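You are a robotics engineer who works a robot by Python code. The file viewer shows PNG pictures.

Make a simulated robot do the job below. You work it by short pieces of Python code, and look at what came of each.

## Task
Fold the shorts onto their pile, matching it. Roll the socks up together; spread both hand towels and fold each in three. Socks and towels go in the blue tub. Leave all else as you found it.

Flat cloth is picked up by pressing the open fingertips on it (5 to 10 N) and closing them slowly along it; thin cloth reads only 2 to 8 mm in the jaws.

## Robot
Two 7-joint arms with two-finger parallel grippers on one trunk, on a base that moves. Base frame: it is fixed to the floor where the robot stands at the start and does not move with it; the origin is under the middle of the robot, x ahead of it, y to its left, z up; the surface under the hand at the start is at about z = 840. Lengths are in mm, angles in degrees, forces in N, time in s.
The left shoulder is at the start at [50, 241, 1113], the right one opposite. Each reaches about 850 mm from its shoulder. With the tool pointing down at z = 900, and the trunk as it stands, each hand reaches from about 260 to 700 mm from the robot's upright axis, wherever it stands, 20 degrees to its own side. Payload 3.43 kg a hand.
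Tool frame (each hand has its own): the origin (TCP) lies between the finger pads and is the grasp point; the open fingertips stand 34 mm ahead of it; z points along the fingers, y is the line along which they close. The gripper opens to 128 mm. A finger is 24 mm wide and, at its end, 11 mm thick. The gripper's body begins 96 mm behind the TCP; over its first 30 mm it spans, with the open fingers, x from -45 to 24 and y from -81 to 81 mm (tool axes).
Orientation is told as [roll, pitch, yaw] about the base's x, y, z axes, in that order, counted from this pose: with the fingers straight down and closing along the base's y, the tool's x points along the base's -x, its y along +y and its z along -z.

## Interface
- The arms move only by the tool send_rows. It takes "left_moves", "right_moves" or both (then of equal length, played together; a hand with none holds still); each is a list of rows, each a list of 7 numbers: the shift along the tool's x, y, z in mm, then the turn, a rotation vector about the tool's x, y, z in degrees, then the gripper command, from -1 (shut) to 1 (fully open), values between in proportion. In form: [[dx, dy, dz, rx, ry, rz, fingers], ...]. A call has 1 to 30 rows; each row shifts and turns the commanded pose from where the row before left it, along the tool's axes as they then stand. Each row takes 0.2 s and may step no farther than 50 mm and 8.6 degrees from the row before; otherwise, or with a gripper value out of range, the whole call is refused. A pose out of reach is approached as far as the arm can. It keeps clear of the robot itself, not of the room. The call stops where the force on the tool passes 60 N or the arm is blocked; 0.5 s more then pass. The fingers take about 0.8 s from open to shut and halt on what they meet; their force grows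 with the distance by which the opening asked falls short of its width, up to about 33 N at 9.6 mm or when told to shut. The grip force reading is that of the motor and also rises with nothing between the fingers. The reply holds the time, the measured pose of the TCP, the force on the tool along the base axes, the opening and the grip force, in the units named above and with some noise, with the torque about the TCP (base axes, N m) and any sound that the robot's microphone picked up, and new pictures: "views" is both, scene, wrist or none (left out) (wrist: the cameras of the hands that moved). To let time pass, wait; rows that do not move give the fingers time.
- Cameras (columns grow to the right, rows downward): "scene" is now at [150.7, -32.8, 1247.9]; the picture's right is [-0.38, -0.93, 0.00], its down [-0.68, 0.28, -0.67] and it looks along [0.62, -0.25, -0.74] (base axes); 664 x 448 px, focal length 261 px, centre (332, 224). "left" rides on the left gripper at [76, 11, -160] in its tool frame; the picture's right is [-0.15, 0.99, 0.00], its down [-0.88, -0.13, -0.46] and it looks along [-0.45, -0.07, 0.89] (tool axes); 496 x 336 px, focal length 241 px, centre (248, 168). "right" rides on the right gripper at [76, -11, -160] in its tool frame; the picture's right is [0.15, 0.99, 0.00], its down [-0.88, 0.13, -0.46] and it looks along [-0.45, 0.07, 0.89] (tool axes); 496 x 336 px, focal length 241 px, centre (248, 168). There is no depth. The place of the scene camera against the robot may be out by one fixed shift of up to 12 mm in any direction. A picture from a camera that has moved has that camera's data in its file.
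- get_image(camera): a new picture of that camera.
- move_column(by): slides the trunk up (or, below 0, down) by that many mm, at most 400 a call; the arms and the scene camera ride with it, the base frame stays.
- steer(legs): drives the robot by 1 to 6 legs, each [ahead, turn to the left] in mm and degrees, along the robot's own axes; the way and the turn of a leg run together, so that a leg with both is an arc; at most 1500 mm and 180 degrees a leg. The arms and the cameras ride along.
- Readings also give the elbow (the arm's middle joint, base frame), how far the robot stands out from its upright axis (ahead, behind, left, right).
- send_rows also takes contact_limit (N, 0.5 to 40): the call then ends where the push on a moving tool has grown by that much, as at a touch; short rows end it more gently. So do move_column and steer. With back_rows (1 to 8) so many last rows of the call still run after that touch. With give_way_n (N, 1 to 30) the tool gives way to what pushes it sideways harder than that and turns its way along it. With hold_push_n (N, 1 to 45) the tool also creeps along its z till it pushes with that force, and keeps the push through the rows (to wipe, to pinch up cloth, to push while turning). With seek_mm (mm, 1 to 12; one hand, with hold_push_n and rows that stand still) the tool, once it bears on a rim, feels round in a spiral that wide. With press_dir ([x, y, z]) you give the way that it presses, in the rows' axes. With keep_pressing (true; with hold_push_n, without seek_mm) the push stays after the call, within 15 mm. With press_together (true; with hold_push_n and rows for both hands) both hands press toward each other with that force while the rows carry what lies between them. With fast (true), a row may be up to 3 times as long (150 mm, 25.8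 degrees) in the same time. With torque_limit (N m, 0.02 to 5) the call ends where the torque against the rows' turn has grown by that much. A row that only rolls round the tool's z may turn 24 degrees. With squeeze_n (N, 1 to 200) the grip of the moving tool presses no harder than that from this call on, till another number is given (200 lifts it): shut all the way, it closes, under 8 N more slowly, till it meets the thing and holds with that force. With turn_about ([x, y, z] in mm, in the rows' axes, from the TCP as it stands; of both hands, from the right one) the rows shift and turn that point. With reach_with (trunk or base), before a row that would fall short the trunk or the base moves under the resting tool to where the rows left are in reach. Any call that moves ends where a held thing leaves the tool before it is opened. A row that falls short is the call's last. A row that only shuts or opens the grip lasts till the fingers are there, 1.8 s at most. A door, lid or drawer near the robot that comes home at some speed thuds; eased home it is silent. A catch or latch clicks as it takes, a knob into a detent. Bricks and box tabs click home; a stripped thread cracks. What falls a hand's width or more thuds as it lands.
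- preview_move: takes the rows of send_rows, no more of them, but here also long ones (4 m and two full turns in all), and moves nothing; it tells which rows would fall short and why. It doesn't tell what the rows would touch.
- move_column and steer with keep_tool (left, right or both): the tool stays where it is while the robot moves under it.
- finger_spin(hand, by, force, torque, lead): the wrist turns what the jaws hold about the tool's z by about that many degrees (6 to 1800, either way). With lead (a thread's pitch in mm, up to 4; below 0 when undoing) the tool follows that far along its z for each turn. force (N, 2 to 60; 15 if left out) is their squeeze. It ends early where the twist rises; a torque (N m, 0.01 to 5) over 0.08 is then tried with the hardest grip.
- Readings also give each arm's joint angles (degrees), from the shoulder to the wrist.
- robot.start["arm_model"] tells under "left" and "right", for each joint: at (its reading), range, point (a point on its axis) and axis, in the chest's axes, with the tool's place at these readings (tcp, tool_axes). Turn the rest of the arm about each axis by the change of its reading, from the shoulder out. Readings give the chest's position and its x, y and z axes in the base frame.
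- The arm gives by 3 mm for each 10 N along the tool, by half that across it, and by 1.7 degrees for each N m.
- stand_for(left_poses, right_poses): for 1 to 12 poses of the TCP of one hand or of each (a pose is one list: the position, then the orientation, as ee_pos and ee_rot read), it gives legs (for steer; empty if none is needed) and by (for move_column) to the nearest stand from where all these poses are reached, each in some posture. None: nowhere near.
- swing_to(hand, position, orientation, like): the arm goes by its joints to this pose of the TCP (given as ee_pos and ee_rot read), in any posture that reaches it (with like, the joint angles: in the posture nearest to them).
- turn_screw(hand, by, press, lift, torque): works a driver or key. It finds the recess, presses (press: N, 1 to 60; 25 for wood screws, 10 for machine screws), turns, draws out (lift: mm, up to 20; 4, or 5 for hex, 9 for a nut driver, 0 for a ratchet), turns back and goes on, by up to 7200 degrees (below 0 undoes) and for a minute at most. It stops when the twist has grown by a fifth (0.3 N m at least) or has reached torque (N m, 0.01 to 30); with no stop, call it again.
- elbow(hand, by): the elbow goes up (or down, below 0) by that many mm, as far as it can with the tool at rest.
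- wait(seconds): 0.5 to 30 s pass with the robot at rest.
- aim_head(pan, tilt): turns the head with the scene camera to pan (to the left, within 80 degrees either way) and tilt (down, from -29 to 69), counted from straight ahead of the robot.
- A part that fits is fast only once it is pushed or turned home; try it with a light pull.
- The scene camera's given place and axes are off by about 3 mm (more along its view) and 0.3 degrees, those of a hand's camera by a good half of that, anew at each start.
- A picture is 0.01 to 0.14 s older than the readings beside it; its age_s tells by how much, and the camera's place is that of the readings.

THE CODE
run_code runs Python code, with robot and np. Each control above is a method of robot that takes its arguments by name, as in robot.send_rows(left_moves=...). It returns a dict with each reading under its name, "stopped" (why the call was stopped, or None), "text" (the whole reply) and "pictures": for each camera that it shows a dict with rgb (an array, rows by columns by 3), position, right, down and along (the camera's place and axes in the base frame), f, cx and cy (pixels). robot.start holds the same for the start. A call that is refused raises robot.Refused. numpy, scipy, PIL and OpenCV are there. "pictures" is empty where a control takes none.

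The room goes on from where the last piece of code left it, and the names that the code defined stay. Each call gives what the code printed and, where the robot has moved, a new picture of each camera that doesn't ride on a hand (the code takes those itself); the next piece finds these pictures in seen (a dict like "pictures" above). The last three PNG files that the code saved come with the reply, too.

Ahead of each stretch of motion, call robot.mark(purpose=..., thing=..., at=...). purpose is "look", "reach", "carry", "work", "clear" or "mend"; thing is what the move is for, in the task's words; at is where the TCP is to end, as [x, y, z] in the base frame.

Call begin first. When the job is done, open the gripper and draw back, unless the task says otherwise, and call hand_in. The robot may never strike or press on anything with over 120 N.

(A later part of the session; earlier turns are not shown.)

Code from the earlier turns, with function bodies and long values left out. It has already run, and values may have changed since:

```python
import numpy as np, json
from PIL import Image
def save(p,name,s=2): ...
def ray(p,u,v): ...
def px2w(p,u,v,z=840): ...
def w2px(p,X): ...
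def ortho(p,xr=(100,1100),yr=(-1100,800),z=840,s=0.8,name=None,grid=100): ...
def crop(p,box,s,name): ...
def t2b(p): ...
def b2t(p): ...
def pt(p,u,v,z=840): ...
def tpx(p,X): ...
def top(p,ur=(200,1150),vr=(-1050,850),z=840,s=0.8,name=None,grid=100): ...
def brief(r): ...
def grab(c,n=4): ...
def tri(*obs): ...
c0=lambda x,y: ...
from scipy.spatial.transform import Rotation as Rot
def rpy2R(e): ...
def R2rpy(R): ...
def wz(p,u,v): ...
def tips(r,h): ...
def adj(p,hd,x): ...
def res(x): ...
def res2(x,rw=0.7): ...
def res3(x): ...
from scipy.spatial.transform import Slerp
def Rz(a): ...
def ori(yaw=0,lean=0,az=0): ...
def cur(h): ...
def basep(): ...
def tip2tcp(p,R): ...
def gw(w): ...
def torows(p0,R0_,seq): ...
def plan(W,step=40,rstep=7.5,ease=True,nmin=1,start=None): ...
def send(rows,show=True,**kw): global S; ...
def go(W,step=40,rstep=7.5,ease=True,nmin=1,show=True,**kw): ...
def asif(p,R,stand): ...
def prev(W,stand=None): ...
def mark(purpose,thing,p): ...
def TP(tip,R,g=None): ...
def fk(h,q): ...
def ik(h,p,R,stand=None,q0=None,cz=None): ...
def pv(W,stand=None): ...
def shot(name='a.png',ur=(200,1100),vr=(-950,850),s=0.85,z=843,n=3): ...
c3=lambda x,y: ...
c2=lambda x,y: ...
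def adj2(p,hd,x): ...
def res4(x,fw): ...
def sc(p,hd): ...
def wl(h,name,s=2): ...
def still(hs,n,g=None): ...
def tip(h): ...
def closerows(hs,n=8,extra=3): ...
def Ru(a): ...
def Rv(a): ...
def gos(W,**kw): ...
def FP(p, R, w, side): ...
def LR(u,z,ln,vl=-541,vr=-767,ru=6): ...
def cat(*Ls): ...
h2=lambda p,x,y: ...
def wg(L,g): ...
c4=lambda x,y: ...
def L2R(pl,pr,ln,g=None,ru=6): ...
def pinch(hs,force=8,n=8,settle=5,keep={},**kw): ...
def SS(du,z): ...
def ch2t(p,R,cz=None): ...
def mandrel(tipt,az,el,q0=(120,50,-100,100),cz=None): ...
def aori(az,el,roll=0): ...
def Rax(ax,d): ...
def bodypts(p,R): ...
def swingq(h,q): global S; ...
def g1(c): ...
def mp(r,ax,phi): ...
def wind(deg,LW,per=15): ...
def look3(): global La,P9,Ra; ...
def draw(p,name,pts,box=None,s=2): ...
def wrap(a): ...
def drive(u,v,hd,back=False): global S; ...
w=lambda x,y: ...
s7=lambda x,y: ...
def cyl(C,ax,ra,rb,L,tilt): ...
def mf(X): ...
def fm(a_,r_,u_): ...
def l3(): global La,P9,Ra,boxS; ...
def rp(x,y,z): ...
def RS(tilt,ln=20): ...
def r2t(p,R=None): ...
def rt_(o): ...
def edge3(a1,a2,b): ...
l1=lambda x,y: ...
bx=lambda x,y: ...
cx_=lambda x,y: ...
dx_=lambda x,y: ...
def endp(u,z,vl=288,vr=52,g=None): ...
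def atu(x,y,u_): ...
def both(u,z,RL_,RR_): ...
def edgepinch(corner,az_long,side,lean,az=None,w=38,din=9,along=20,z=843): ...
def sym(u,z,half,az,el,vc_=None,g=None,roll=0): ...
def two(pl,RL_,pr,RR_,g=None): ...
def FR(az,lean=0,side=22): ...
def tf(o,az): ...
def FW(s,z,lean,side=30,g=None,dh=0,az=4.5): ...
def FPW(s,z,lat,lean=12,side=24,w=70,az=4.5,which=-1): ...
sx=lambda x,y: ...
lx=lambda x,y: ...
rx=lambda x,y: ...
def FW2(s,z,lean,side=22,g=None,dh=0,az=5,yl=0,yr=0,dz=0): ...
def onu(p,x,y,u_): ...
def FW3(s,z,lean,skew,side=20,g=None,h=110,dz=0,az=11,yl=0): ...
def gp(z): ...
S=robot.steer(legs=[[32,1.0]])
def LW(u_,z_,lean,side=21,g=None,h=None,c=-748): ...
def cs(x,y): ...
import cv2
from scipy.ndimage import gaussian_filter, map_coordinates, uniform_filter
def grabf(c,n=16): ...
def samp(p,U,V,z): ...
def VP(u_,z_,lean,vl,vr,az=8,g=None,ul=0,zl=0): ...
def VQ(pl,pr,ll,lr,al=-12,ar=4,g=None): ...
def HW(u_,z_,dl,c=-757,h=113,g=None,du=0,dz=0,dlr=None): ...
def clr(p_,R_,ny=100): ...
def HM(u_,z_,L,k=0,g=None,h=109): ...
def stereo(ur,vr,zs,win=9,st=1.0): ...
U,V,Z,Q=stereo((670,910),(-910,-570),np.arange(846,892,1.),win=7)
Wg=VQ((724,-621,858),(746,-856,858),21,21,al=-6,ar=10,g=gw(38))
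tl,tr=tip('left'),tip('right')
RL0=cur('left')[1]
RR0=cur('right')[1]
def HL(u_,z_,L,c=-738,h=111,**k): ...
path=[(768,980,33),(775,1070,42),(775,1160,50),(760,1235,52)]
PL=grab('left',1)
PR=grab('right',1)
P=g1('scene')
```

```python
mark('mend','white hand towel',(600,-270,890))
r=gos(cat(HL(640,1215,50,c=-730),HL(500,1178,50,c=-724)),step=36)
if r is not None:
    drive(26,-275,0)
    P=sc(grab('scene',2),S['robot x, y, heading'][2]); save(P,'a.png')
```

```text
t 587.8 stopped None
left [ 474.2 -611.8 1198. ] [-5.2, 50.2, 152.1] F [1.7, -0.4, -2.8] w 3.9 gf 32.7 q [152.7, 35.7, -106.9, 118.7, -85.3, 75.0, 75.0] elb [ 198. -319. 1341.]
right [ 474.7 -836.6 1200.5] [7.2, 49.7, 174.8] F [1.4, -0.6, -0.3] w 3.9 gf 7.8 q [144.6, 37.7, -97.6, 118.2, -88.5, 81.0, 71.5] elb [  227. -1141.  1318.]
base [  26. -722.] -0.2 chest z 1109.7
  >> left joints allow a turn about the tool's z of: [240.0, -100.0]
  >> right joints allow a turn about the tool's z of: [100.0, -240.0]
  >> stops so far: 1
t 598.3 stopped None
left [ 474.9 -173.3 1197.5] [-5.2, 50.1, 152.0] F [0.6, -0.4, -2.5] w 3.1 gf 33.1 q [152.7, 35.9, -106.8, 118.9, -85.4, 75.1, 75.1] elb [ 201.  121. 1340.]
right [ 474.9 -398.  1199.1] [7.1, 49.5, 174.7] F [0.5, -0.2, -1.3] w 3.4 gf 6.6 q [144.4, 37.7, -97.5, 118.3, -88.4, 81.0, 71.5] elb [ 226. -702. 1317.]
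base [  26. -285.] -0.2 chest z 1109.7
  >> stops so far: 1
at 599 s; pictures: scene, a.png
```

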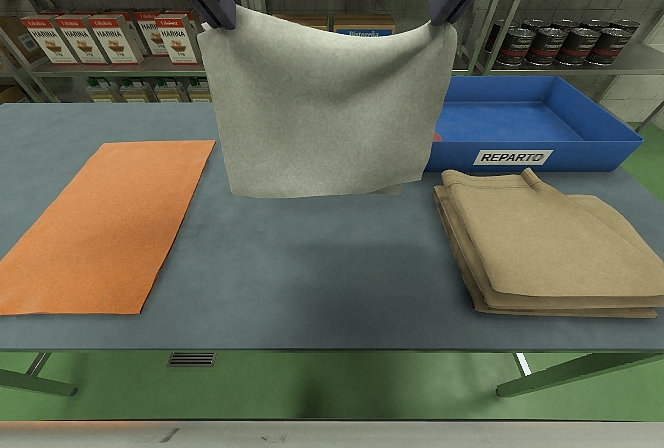

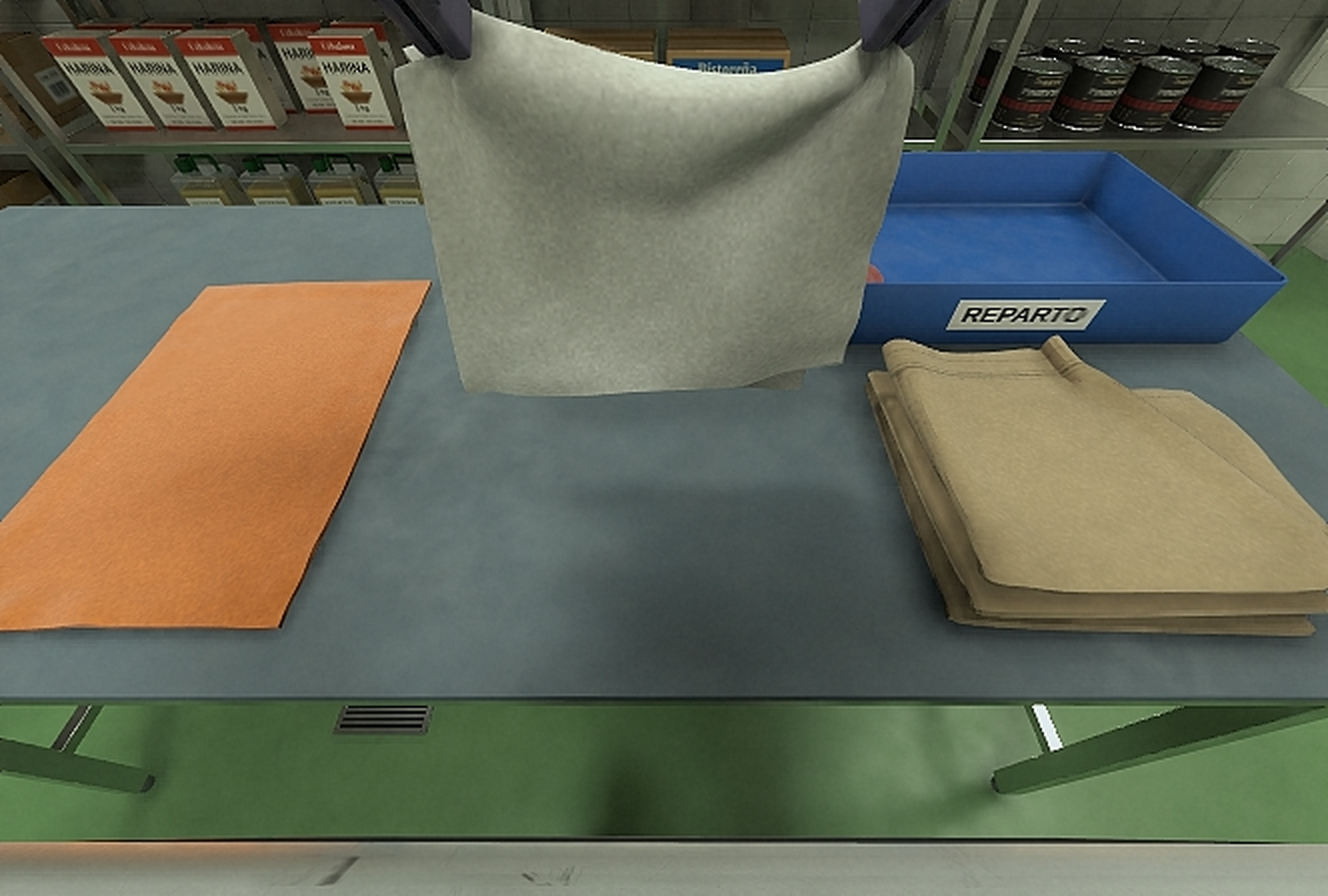

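```python
def HL(u_,z_,L,c=-275,h=114,**k): return HW(u_,z_,L-21,c=c,h=h,**k)
path=[(455,1135,47,-280),(432,1098,43),(465,1070,40),(540,1000,33),(615,922,26),(658,876,22),(668,860,21)]
W_=cat(*[HL(*a) for a in path]); print(pv(W_))
r=gos(W_,step=24)
PL=grab('left',1);PR=grab('right',1); save(PL,'b.png'); save(PR,'c.png')
```

```text
every row is in reach
t 605.7 stopped None
left [ 657.  -160.5  892.2] [-0.4, 21.1, 155.1] F [-1.1, 0.4, -1.0] w 3.1 gf 33.3 q [105.5, 21.2, -115.6, 74.7, -86.4, 60.6, 47.7] elb [ 362.   50. 1181.]
right [ 655.4 -390.6  893.1] [0.4, 21.1, 171.2] F [-2.0, -0.4, 3.2] w 3.6 gf 7.8 q [103.0, 20.0, -111.1, 73.8, -88.6, 62.5, 45.0] elb [ 367. -616. 1170.]
base [  26. -285.] -0.2 chest z 1110.0
  >> left joints allow a turn about the tool's z of: [220.0, -120.0]
  >> right joints allow a turn about the tool's z of: [130.0, -210.0]
  >> stops so far: 1
at 606 s; pictures: scene, b.png, c.png
```

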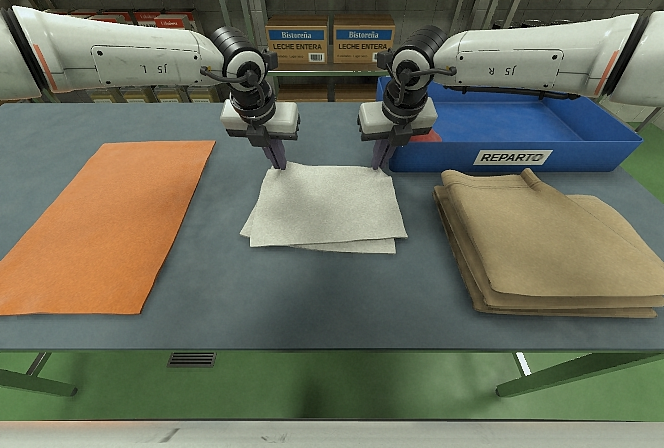

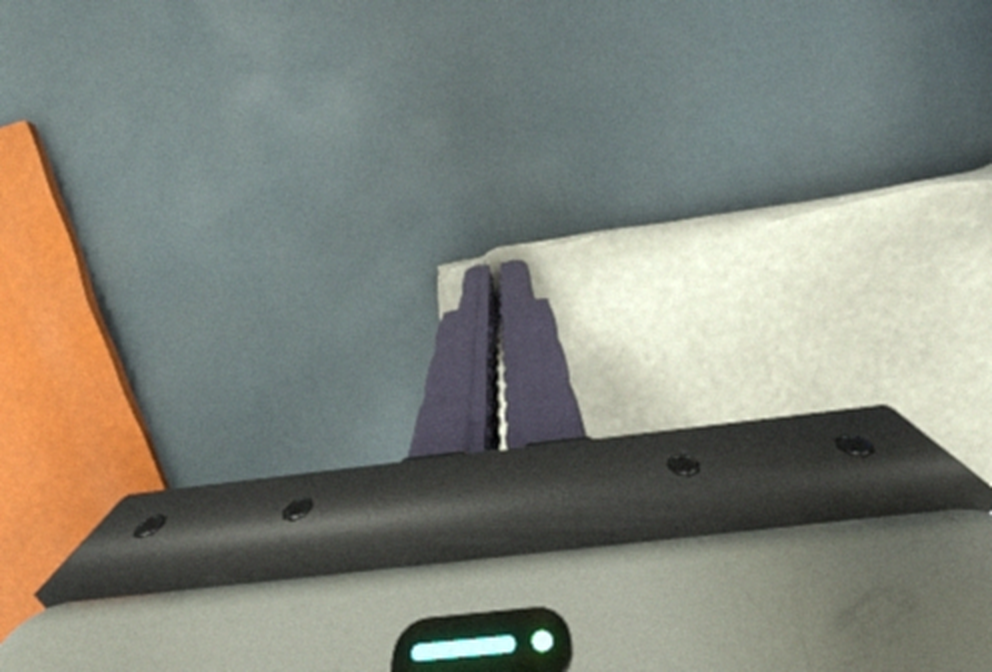

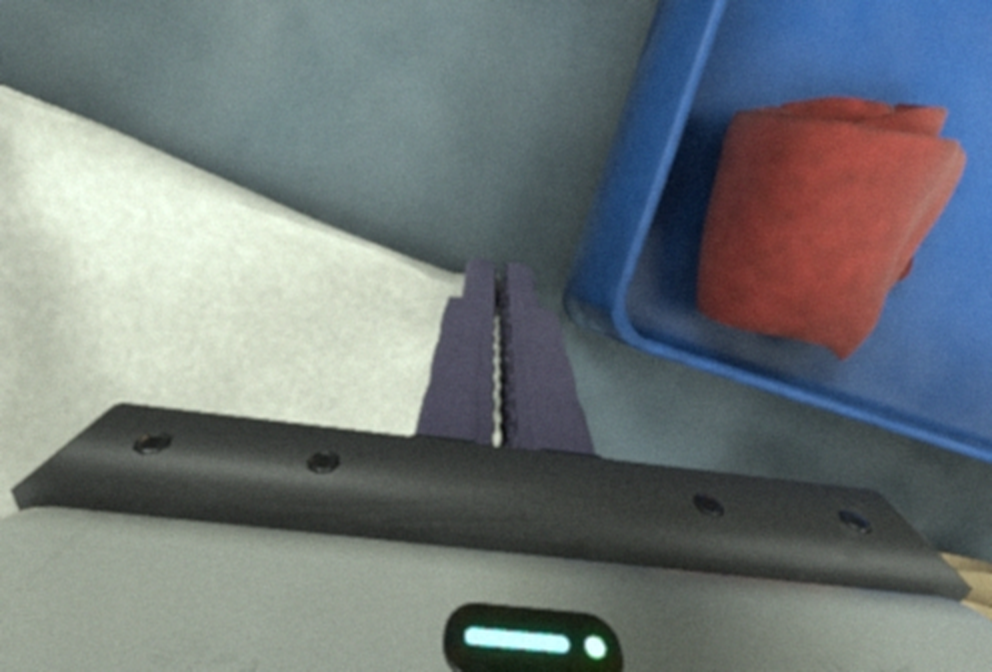

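```python
P=sc(grab('scene',4),S['robot x, y, heading'][2]); top(P,(380,720),(-500,-60),843,2.4,'a.png',50)
```

```text
at 606 s; pictures: a.png
```

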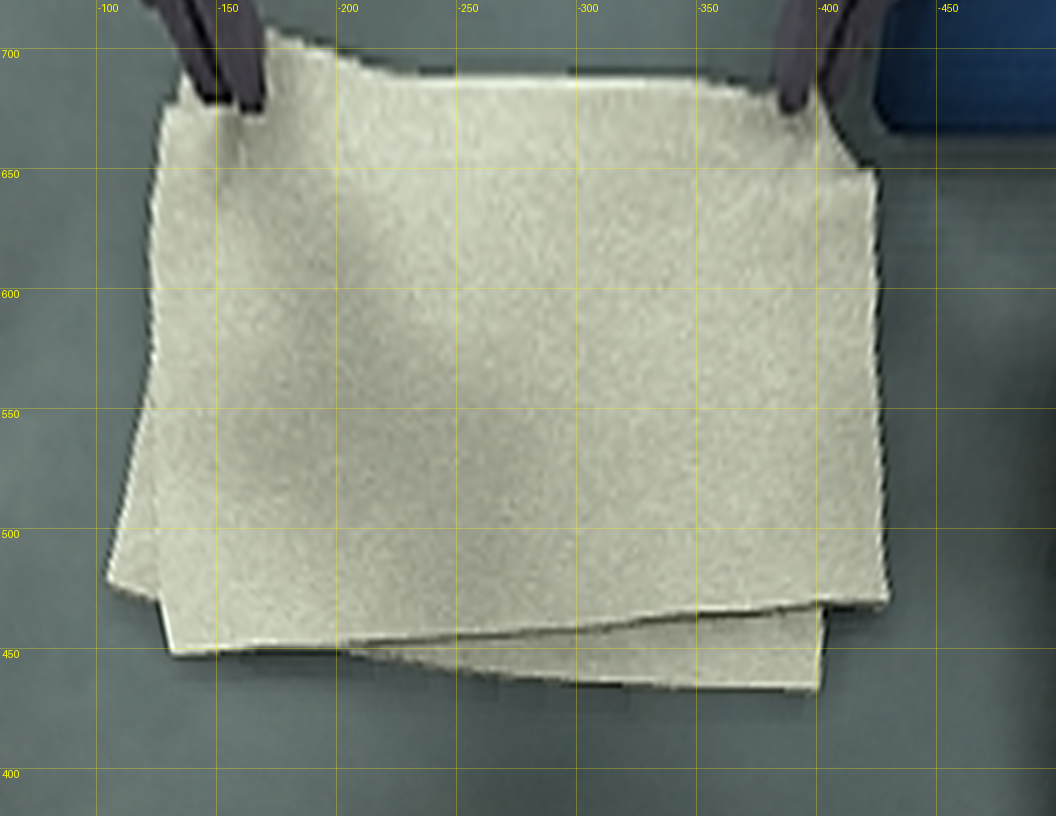

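```python
tl,tr=tip('left'),tip('right'); RL1=cur('left')[1]; RR1=cur('right')[1]
T=tf((458.5,-280.5),4.0)
A_,B_=FR(4,0,21)
def HP(s,z,lat=112,g=None): return two(T(s,lat,z),A_,T(s,-lat,z),B_,g)
Wf=HP(142,885,g=gw(44))
mid={}
for h,p_ in (('left',(635,-160,925)),('right',(635,-378,925))):
    Rm=Slerp([0,1],Rot.from_matrix([cur(h)[1],Wf[h][1]]))(0.55).as_matrix(); mid[h]=TP(p_,Rm,gw(40))
mark('mend','white hand towel',T(142,0,880))
r=gos(cat(two(tl+[0,7,2],RL1,tr+[0,9,2],RR1,gw(20)),two(tl+[-3,10,14],RL1,tr+[-5,13,14],RR1,gw(28)),two(tl+[-12,8,42],RL1,tr+[-16,14,42],RR1,gw(30))),step=12,show=False)
r=gos(cat(mid,Wf),step=25,rstep=8)
PL=grab('left',3);PR=grab('right',3); P=sc(grab('scene',3),S['robot x, y, heading'][2])
top(P,(380,720),(-500,-60),843,2.4,'a.png',50); top(PL,(420,720),(-480,-80),846,2.2,'b.png',50); top(PR,(420,720),(-480,-80),846,2.2,'c.png',50)
```

```text
t 610.9 stopped None
left [ 592.2 -146.2  916.6] [0.0, 21.2, 75.1] F [0.8, -1.3, 2.2] w 43.4 gf 0.1 q [99.0, 33.9, -100.0, 73.6, -65.4, 73.2, -50.1] elb [ 340.  112. 1148.]
right [ 609.7 -395.9  917.1] [0.2, 21.1, -105.0] F [0.3, 1.8, 0.5] w 43.4 gf 0.1 q [95.0, 25.7, -94.0, 62.5, -67.4, 79.0, -58.7] elb [ 362. -644. 1133.]
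base [  26. -285.] -0.2 chest z 1109.3
  >> left joints allow a turn about the tool's z of: [120.0, -240.0]
  >> right joints allow a turn about the tool's z of: [250.0, -110.0]
  >> stops so far: 1
at 611 s; pictures: scene, a.png, b.png, c.png
```

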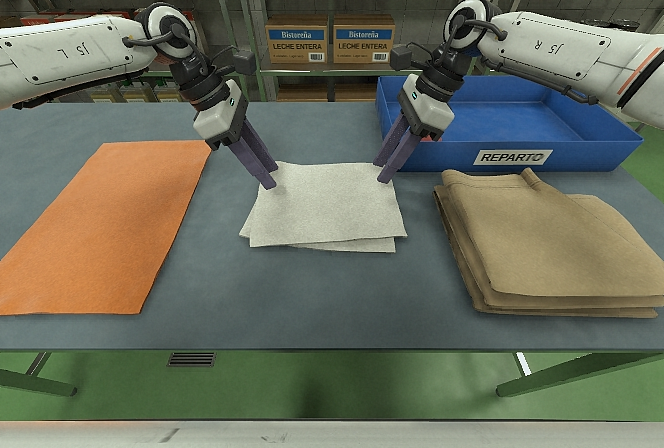

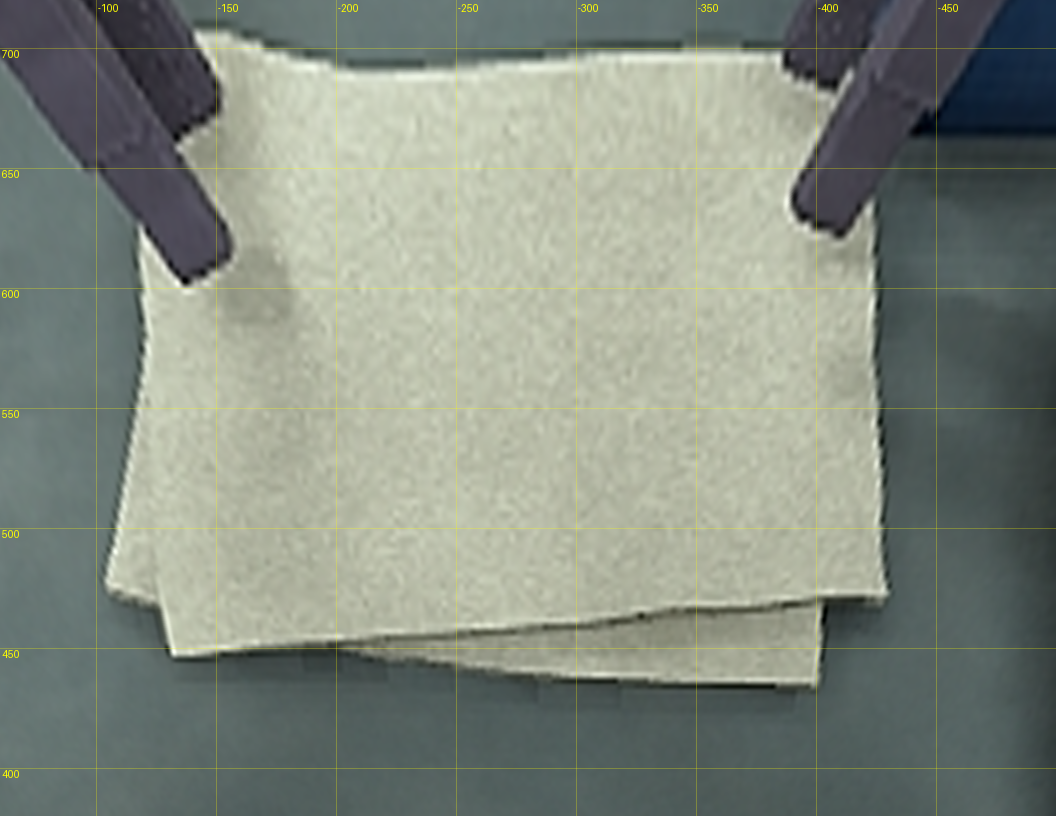

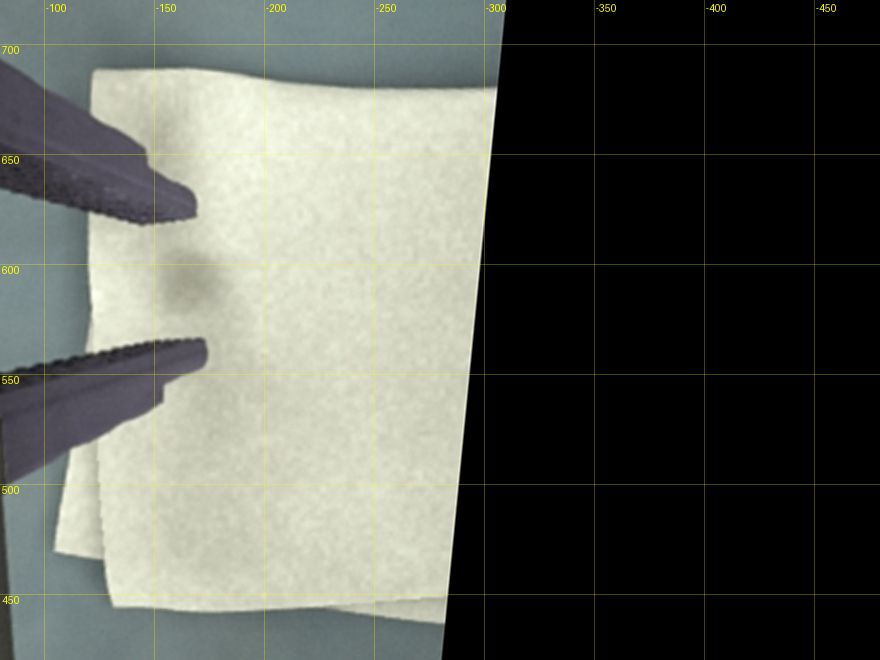

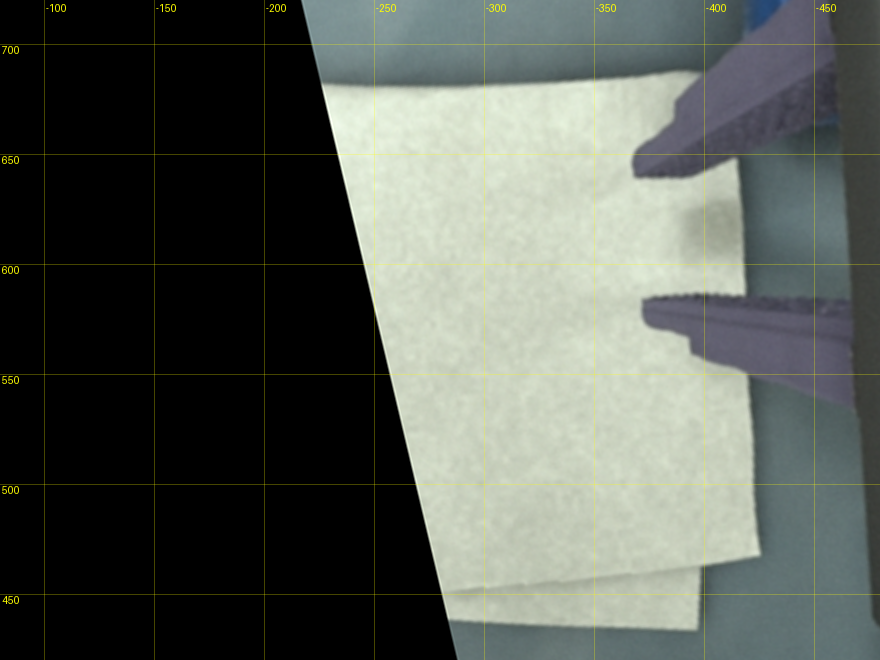

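```python
T=tf((454,-279),4.2); A_,B_=FR(4.2,0,21)
r=gos(cat(HP(145,851,g=gw(44))),step=14,show=False)
print(tip('left').round(),tip('right').round(),S['left_force'],S['right_force'])
pinch(['left','right'],force=6.5,n=9,settle=4,keep={'left':-0.6,'right':0.6})
tl,tr=tip('left'),tip('right'); RL0=cur('left')[1]; RR0=cur('right')[1]
r=gos(cat(two(tl+[0,0,8],RL0,tr+[0,0,8],RR0),two(tl+[0,0,18],RL0,tr+[0,0,18],RR0),two(tl+[-4,1,60],RL0,tr+[-8,-1,60],RR0)),step=10)
PL=grab('left',1);PR=grab('right',1); save(PL,'b.png'); save(PR,'c.png')
P=g1('scene'); crop(P,(200,110,460,270),4,'a.png')
```

```text
[ 590. -157.  852.] [ 607. -380.  853.] [0.5, -1.5, 4.5] [0.7, -1.0, 5.1]
pressed [('left', array([ 589.9, -157.5,  851.5]), [0.7, -0.7, 5.7]), ('right', array([ 606.6, -379.9,  852.4]), [-0.2, -1.5, 6.6])]
t 620.7 stopped None
left [ 599.1 -146.5  882.7] [-0.2, 21.0, 75.3] F [-3.1, -0.1, 7.4] w 8.1 gf 11.4 q [95.2, 32.6, -100.5, 71.3, -67.1, 70.4, -51.6] elb [ 346.  105. 1130.]
right [ 618.  -389.2  884.3] [-0.2, 21.2, -104.6] F [-3.0, 1.0, 6.7] w 7.5 gf 9.5 q [91.3, 22.6, -94.1, 57.4, -68.2, 77.5, -62.0] elb [ 369. -629. 1115.]
base [  26. -285.] -0.2 chest z 1109.3
  >> left joints allow a turn about the tool's z of: [120.0, -240.0]
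  >> right joints allow a turn about the tool's z of: [250.0, -110.0]
  >> stops so far: 1
[array([ 600. , -158.6,  851. ]), array([ 617. , -377. ,  852.6])]
t 622.9 stopped None
left [ 596.8 -145.5  937.9] [-0.1, 20.9, 75.4] F [1.1, -0.2, -1.7] w 7.3 gf 9.6 q [100.1, 33.1, -98.2, 71.6, -65.4, 76.3, -49.7] elb [ 341.  108. 1154.]
right [ 611.6 -391.   940.6] [-0.3, 21.0, -104.7] F [0.3, 1.1, -1.0] w 6.0 gf 3.5 q [96.6, 23.9, -92.3, 59.8, -67.0, 82.5, -58.9] elb [ 365. -634. 1142.]
base [  26. -285.] -0.2 chest z 1109.3
  >> left joints allow a turn about the tool's z of: [120.0, -240.0]
  >> right joints allow a turn about the tool's z of: [240.0, -110.0]
  >> stops so far: 1
at 623 s; pictures: scene, b.png, c.png, a.png
```

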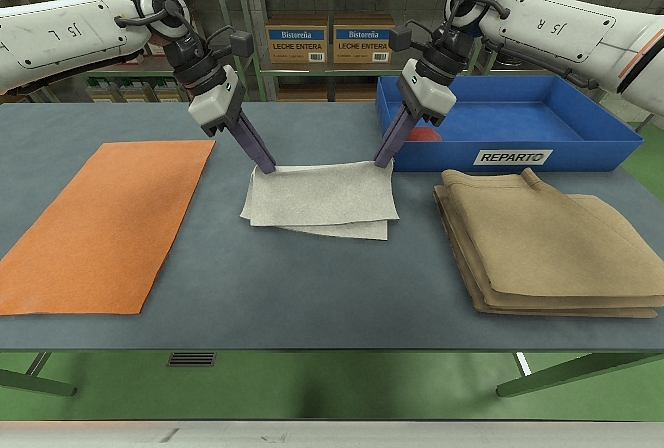

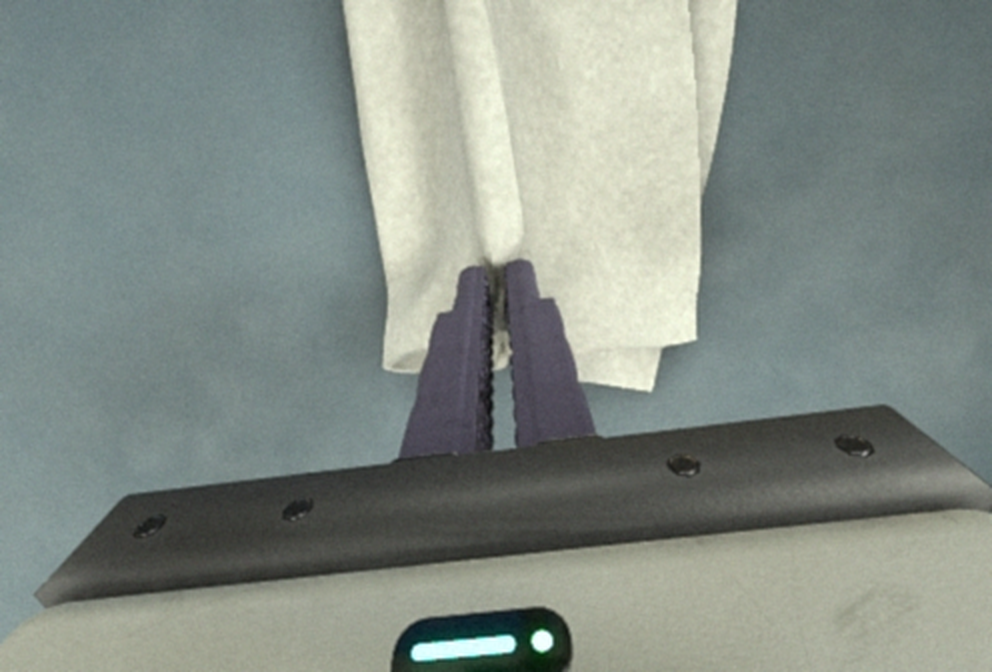

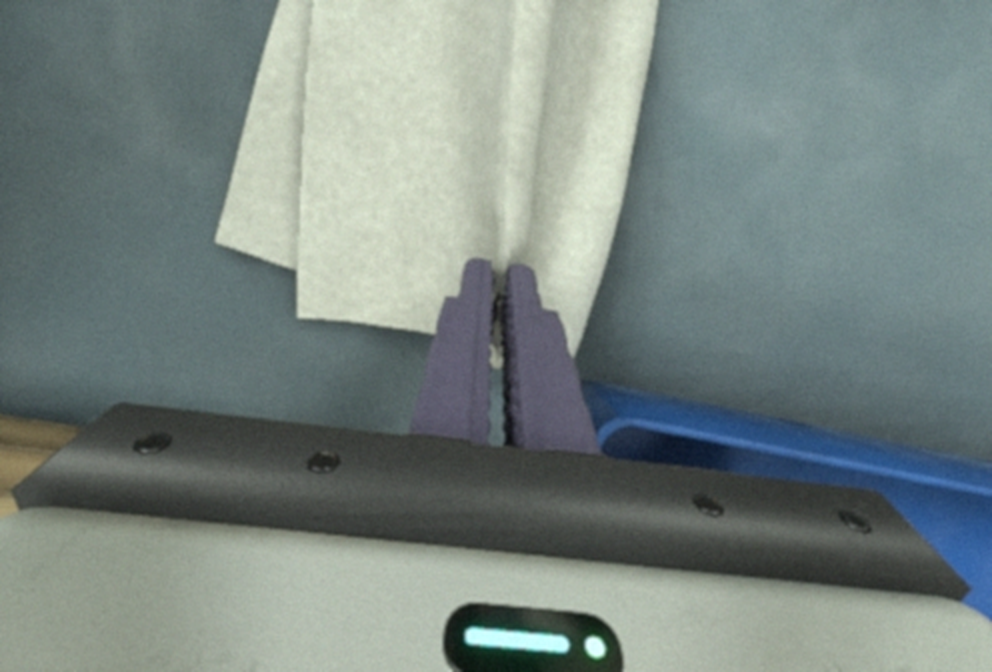

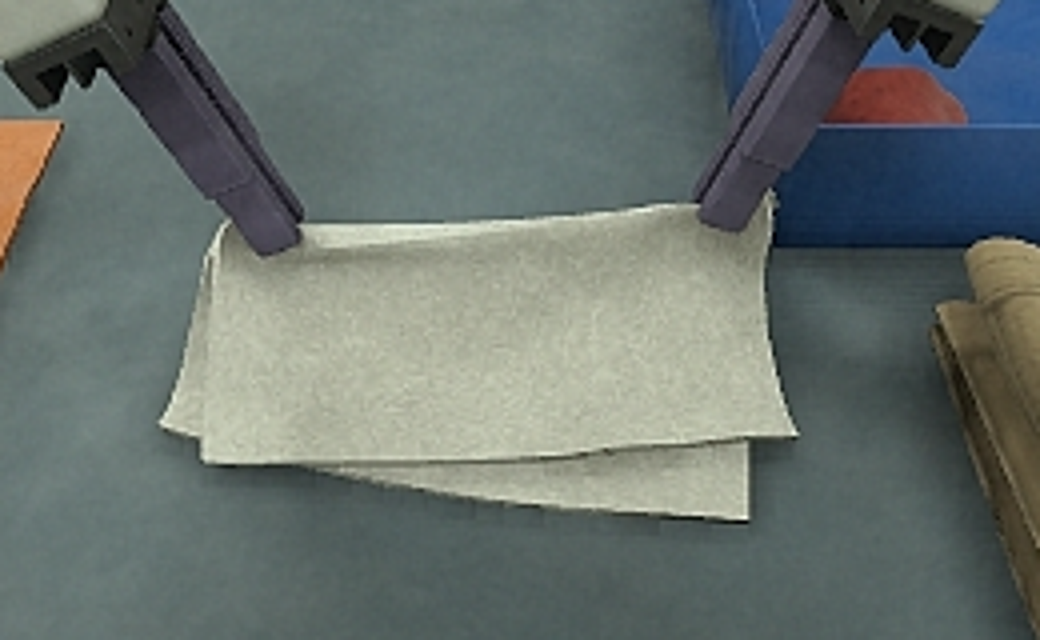

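```python
tl,tr=tip('left'),tip('right'); print(tl,tr)
A5,B5=Rv(-8)@RL0,Rv(-8)@RR0
r=gos(cat(two(tl+[35,20,-6],Rv(-3)@RL0,tr+[35,20,-6],Rv(-3)@RR0),two(tl+[70,38,-28],A5,tr+[70,38,-28],B5),two(tl+[88,42,-46],A5,tr+[88,42,-46],B5)),step=18,show=False)
r=gos(cat(two(tl+[84,42,-45],A5,tr+[84,42,-45],B5,gw(26)),two(tl+[80,42,-30],A5,tr+[80,42,-30],B5,gw(36)),two(tl+[60,42,10],Rv(-4)@RL0,tr+[60,42,10],Rv(-4)@RR0,gw(30)),two(tl+[-20,48,20],RL0,tr+[-20,30,20],RR0,gw(4))),step=18)
PL=grab('left',3);PR=grab('right',3); P=sc(grab('scene',3),S['robot x, y, heading'][2])
top(P,(440,800),(-460,-20),843,2.2,'a.png',50); top(PL,(480,780),(-440,-40),845,2.2,'b.png',50); top(PR,(480,780),(-440,-40),845,2.2,'c.png',50)
```

```text
[ 597.78638094 -157.61521863  906.13709625] [ 610.57250059 -378.81266769  908.85870061]
t 627.6 stopped None
left [577.1 -97.4 956.5] [-0.5, 20.8, 75.4] F [0.6, -1.9, -0.2] w 4.7 gf 0.0 q [102.7, 41.6, -97.9, 77.9, -65.1, 78.8, -50.9] elb [ 315.  146. 1160.]
right [ 591.9 -360.8  960. ] [-0.3, 21.0, -105.0] F [0.3, 0.0, 0.1] w 5.7 gf 0.2 q [98.9, 23.3, -92.1, 65.5, -66.5, 81.7, -52.1] elb [ 364. -631. 1154.]
base [  26. -285.] -0.2 chest z 1109.1
  >> left joints allow a turn about the tool's z of: [120.0, -240.0]
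  >> right joints allow a turn about the tool's z of: [240.0, -120.0]
  >> stops so far: 1
at 628 s; pictures: scene, a.png, b.png, c.png
```

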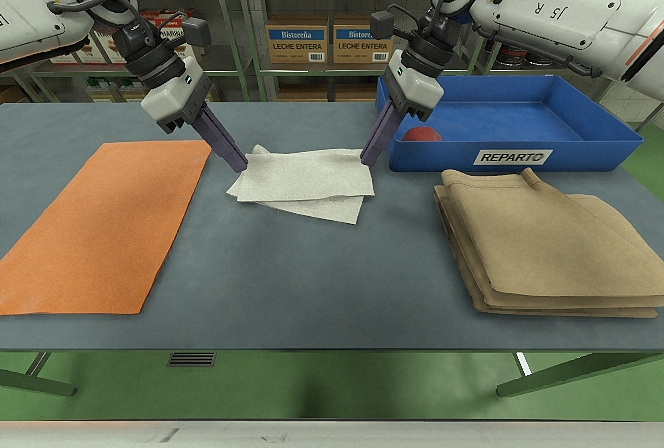

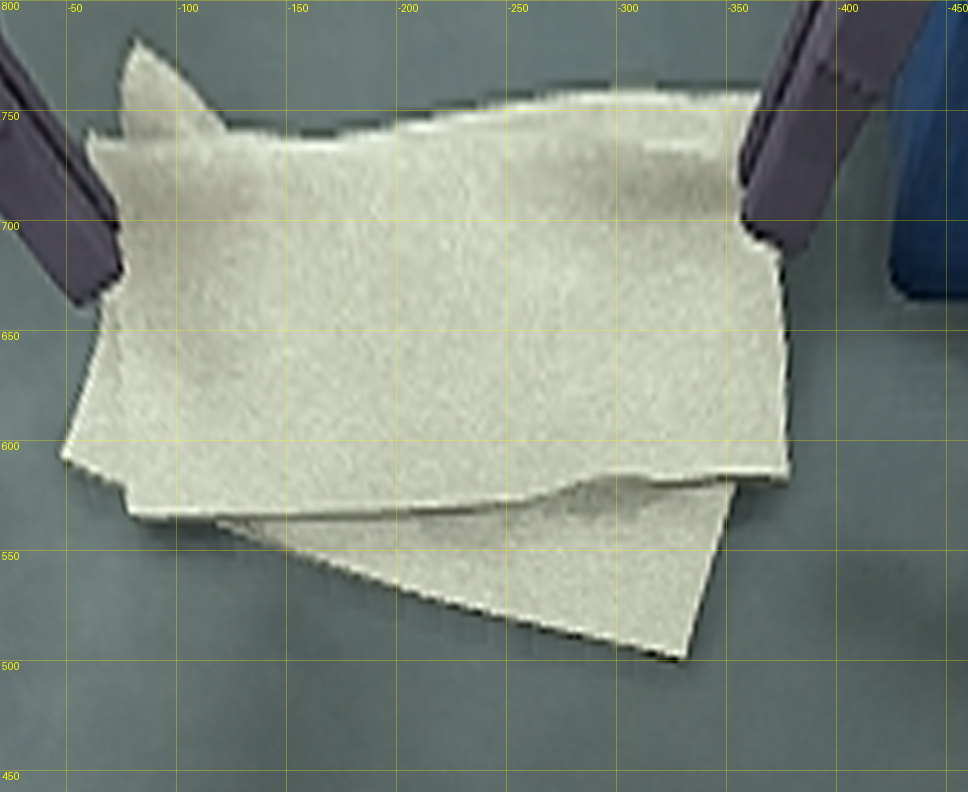

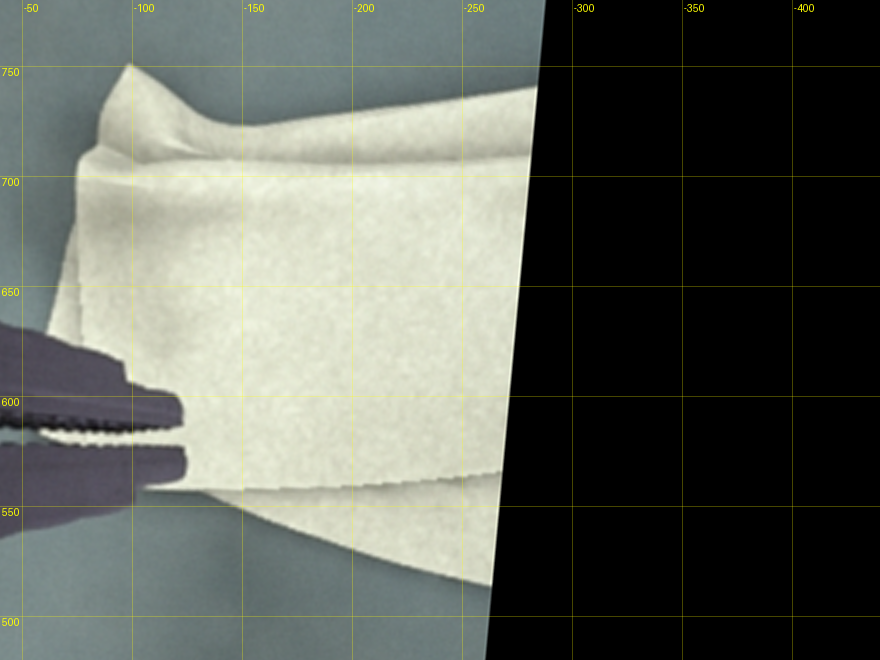

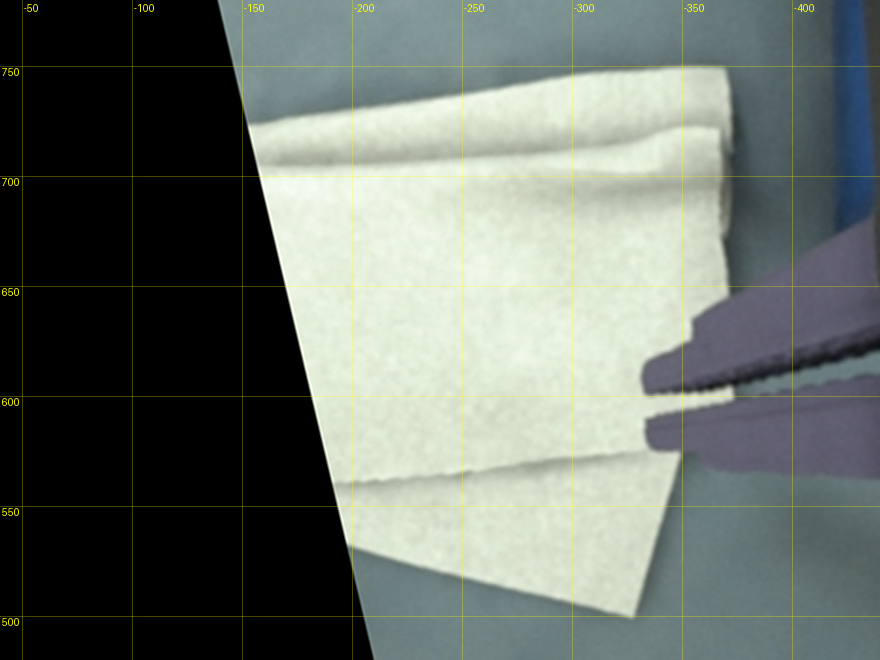

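```python
A_,B_=FR(3,0,21)
def CP(pl,pr,g=-1): return two(np.array(pl,float)+A_[:,0]*11,A_,np.array(pr,float)+B_[:,0]*11,B_,g)
r=gos(cat(CP((569,-89,870),(592,-365,870)),CP((569,-89,845),(592,-365,845))),step=22,show=False)
pd=[-float(np.sin(np.radians(21))),0,float(np.cos(np.radians(21)))]
send(still(['left','right'],3),show=False,hold_push_n=4.5,press_dir=pd)
tl,tr=tip('left'),tip('right'); print(tl,tr,S['left_force'],S['right_force'])
r=go(cat(two(tl+[-115,-8,0],A_,tr+[-115,-8,0],B_)),step=14,hold_push_n=4.5,press_dir=pd)
P=sc(grab('scene',3),S['robot x, y, heading'][2]); top(P,(300,800),(-460,-20),843,2.0,'a.png',50)
```

```text
[569.41427745 -99.62272614 850.12269125] [ 591.70591891 -354.63070958  850.30176324] [0.0, 0.7, 4.2] [0.8, 1.9, 4.1]
t 632.3 stopped None
left [454.4 -94.5 881.1] [-0.3, 20.9, 74.2] F [1.7, -2.2, 4.4] w 0.0 gf 25.5 q [96.9, 59.5, -99.9, 111.6, -75.6, 68.1, -38.2] elb [ 249.  213. 1127.]
right [ 478.1 -374.2  881.3] [0.2, 20.9, -105.9] F [3.6, 0.1, 4.4] w 0.0 gf 25.9 q [93.4, 40.4, -95.7, 102.6, -77.0, 68.2, -33.4] elb [ 324. -713. 1122.]
base [  26. -285.] -0.2 chest z 1109.2
  >> left joints allow a turn about the tool's z of: [130.0, -210.0]
  >> right joints allow a turn about the tool's z of: [230.0, -140.0]
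  >> stops so far: 1
at 632 s; pictures: scene, a.png
```

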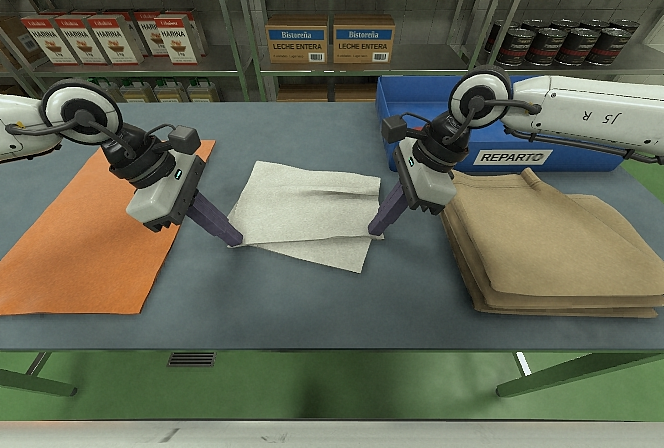

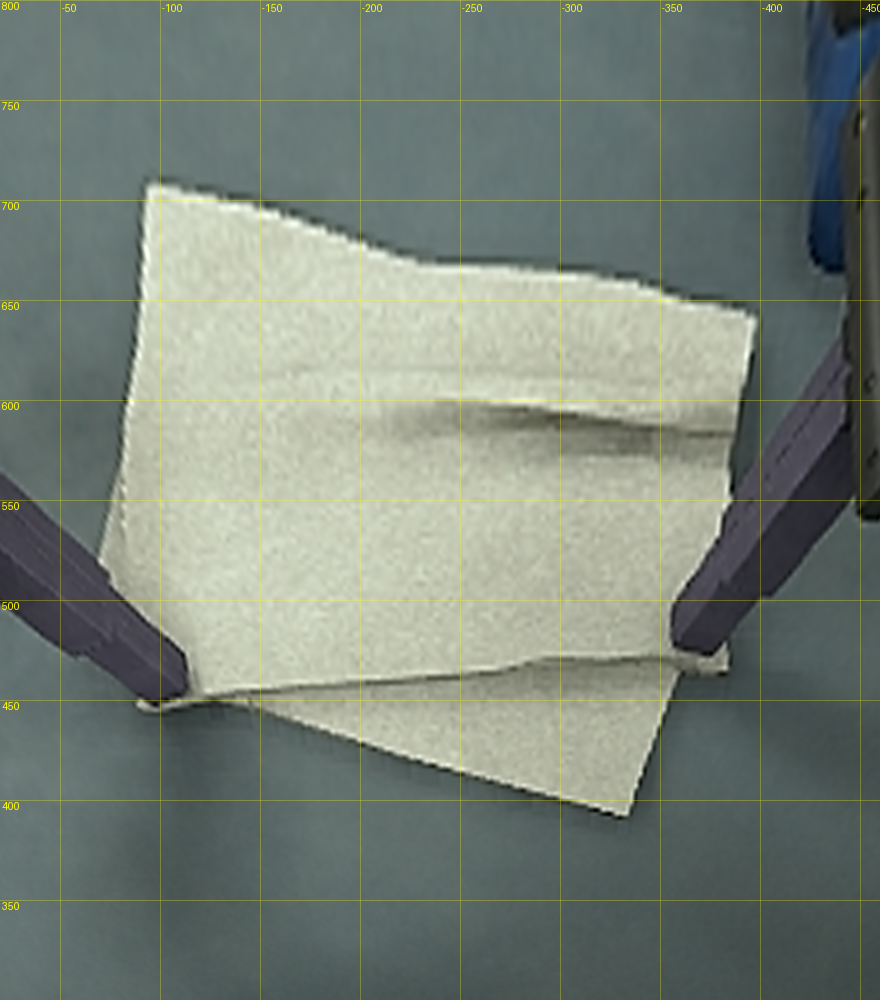

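```python
tl,tr=tip('left'),tip('right')
RLc=aori(3,-72,0)
Rm=Slerp([0,1],Rot.from_matrix([cur('left')[1],RLc]))(0.3).as_matrix()
Wf={'left':TP(np.array((450,-113,885.))+RLc[:,0]*11,RLc,gw(36)),'right':TP(np.array((490,-379,885.))+B_[:,0]*11,B_,gw(34))}
r=gos(cat(two(tl+[0,0,16],A_,tr+[0,0,16],B_),two(tl+[2,-2,42],Rm,tr+[5,-3,38],B_,gw(15)),Wf),step=20,rstep=8)
PL=grab('left',3);PR=grab('right',3)
top(PL,(400,540),(-190,-40),844,6,'b.png',10); top(PR,(420,560),(-430,-280),844,6,'c.png',10)
P=sc(grab('scene',3),S['robot x, y, heading'][2]); top(P,(350,750),(-460,-20),843,2.2,'a.png',50)
```

```text
t 635.6 stopped None
left [ 449.9 -113.3  918.4] [-0.2, 17.6, 163.8] F [-0.3, 0.6, -1.2] w 35.1 gf 0.1 q [107.5, 47.1, -102.5, 125.7, -97.6, 80.9, 81.8] elb [ 291.  169. 1174.]
right [ 489.  -380.6  918.6] [-0.4, 20.8, -106.1] F [-0.1, 2.2, -0.1] w 32.5 gf 0.0 q [96.2, 40.1, -92.9, 99.4, -73.0, 73.2, -35.3] elb [ 324. -712. 1136.]
base [  26. -285.] -0.2 chest z 1110.1
  >> left joints allow a turn about the tool's z of: [250.0, -90.0]
  >> right joints allow a turn about the tool's z of: [230.0, -130.0]
  >> stops so far: 1
at 636 s; pictures: scene, b.png, c.png, a.png
```

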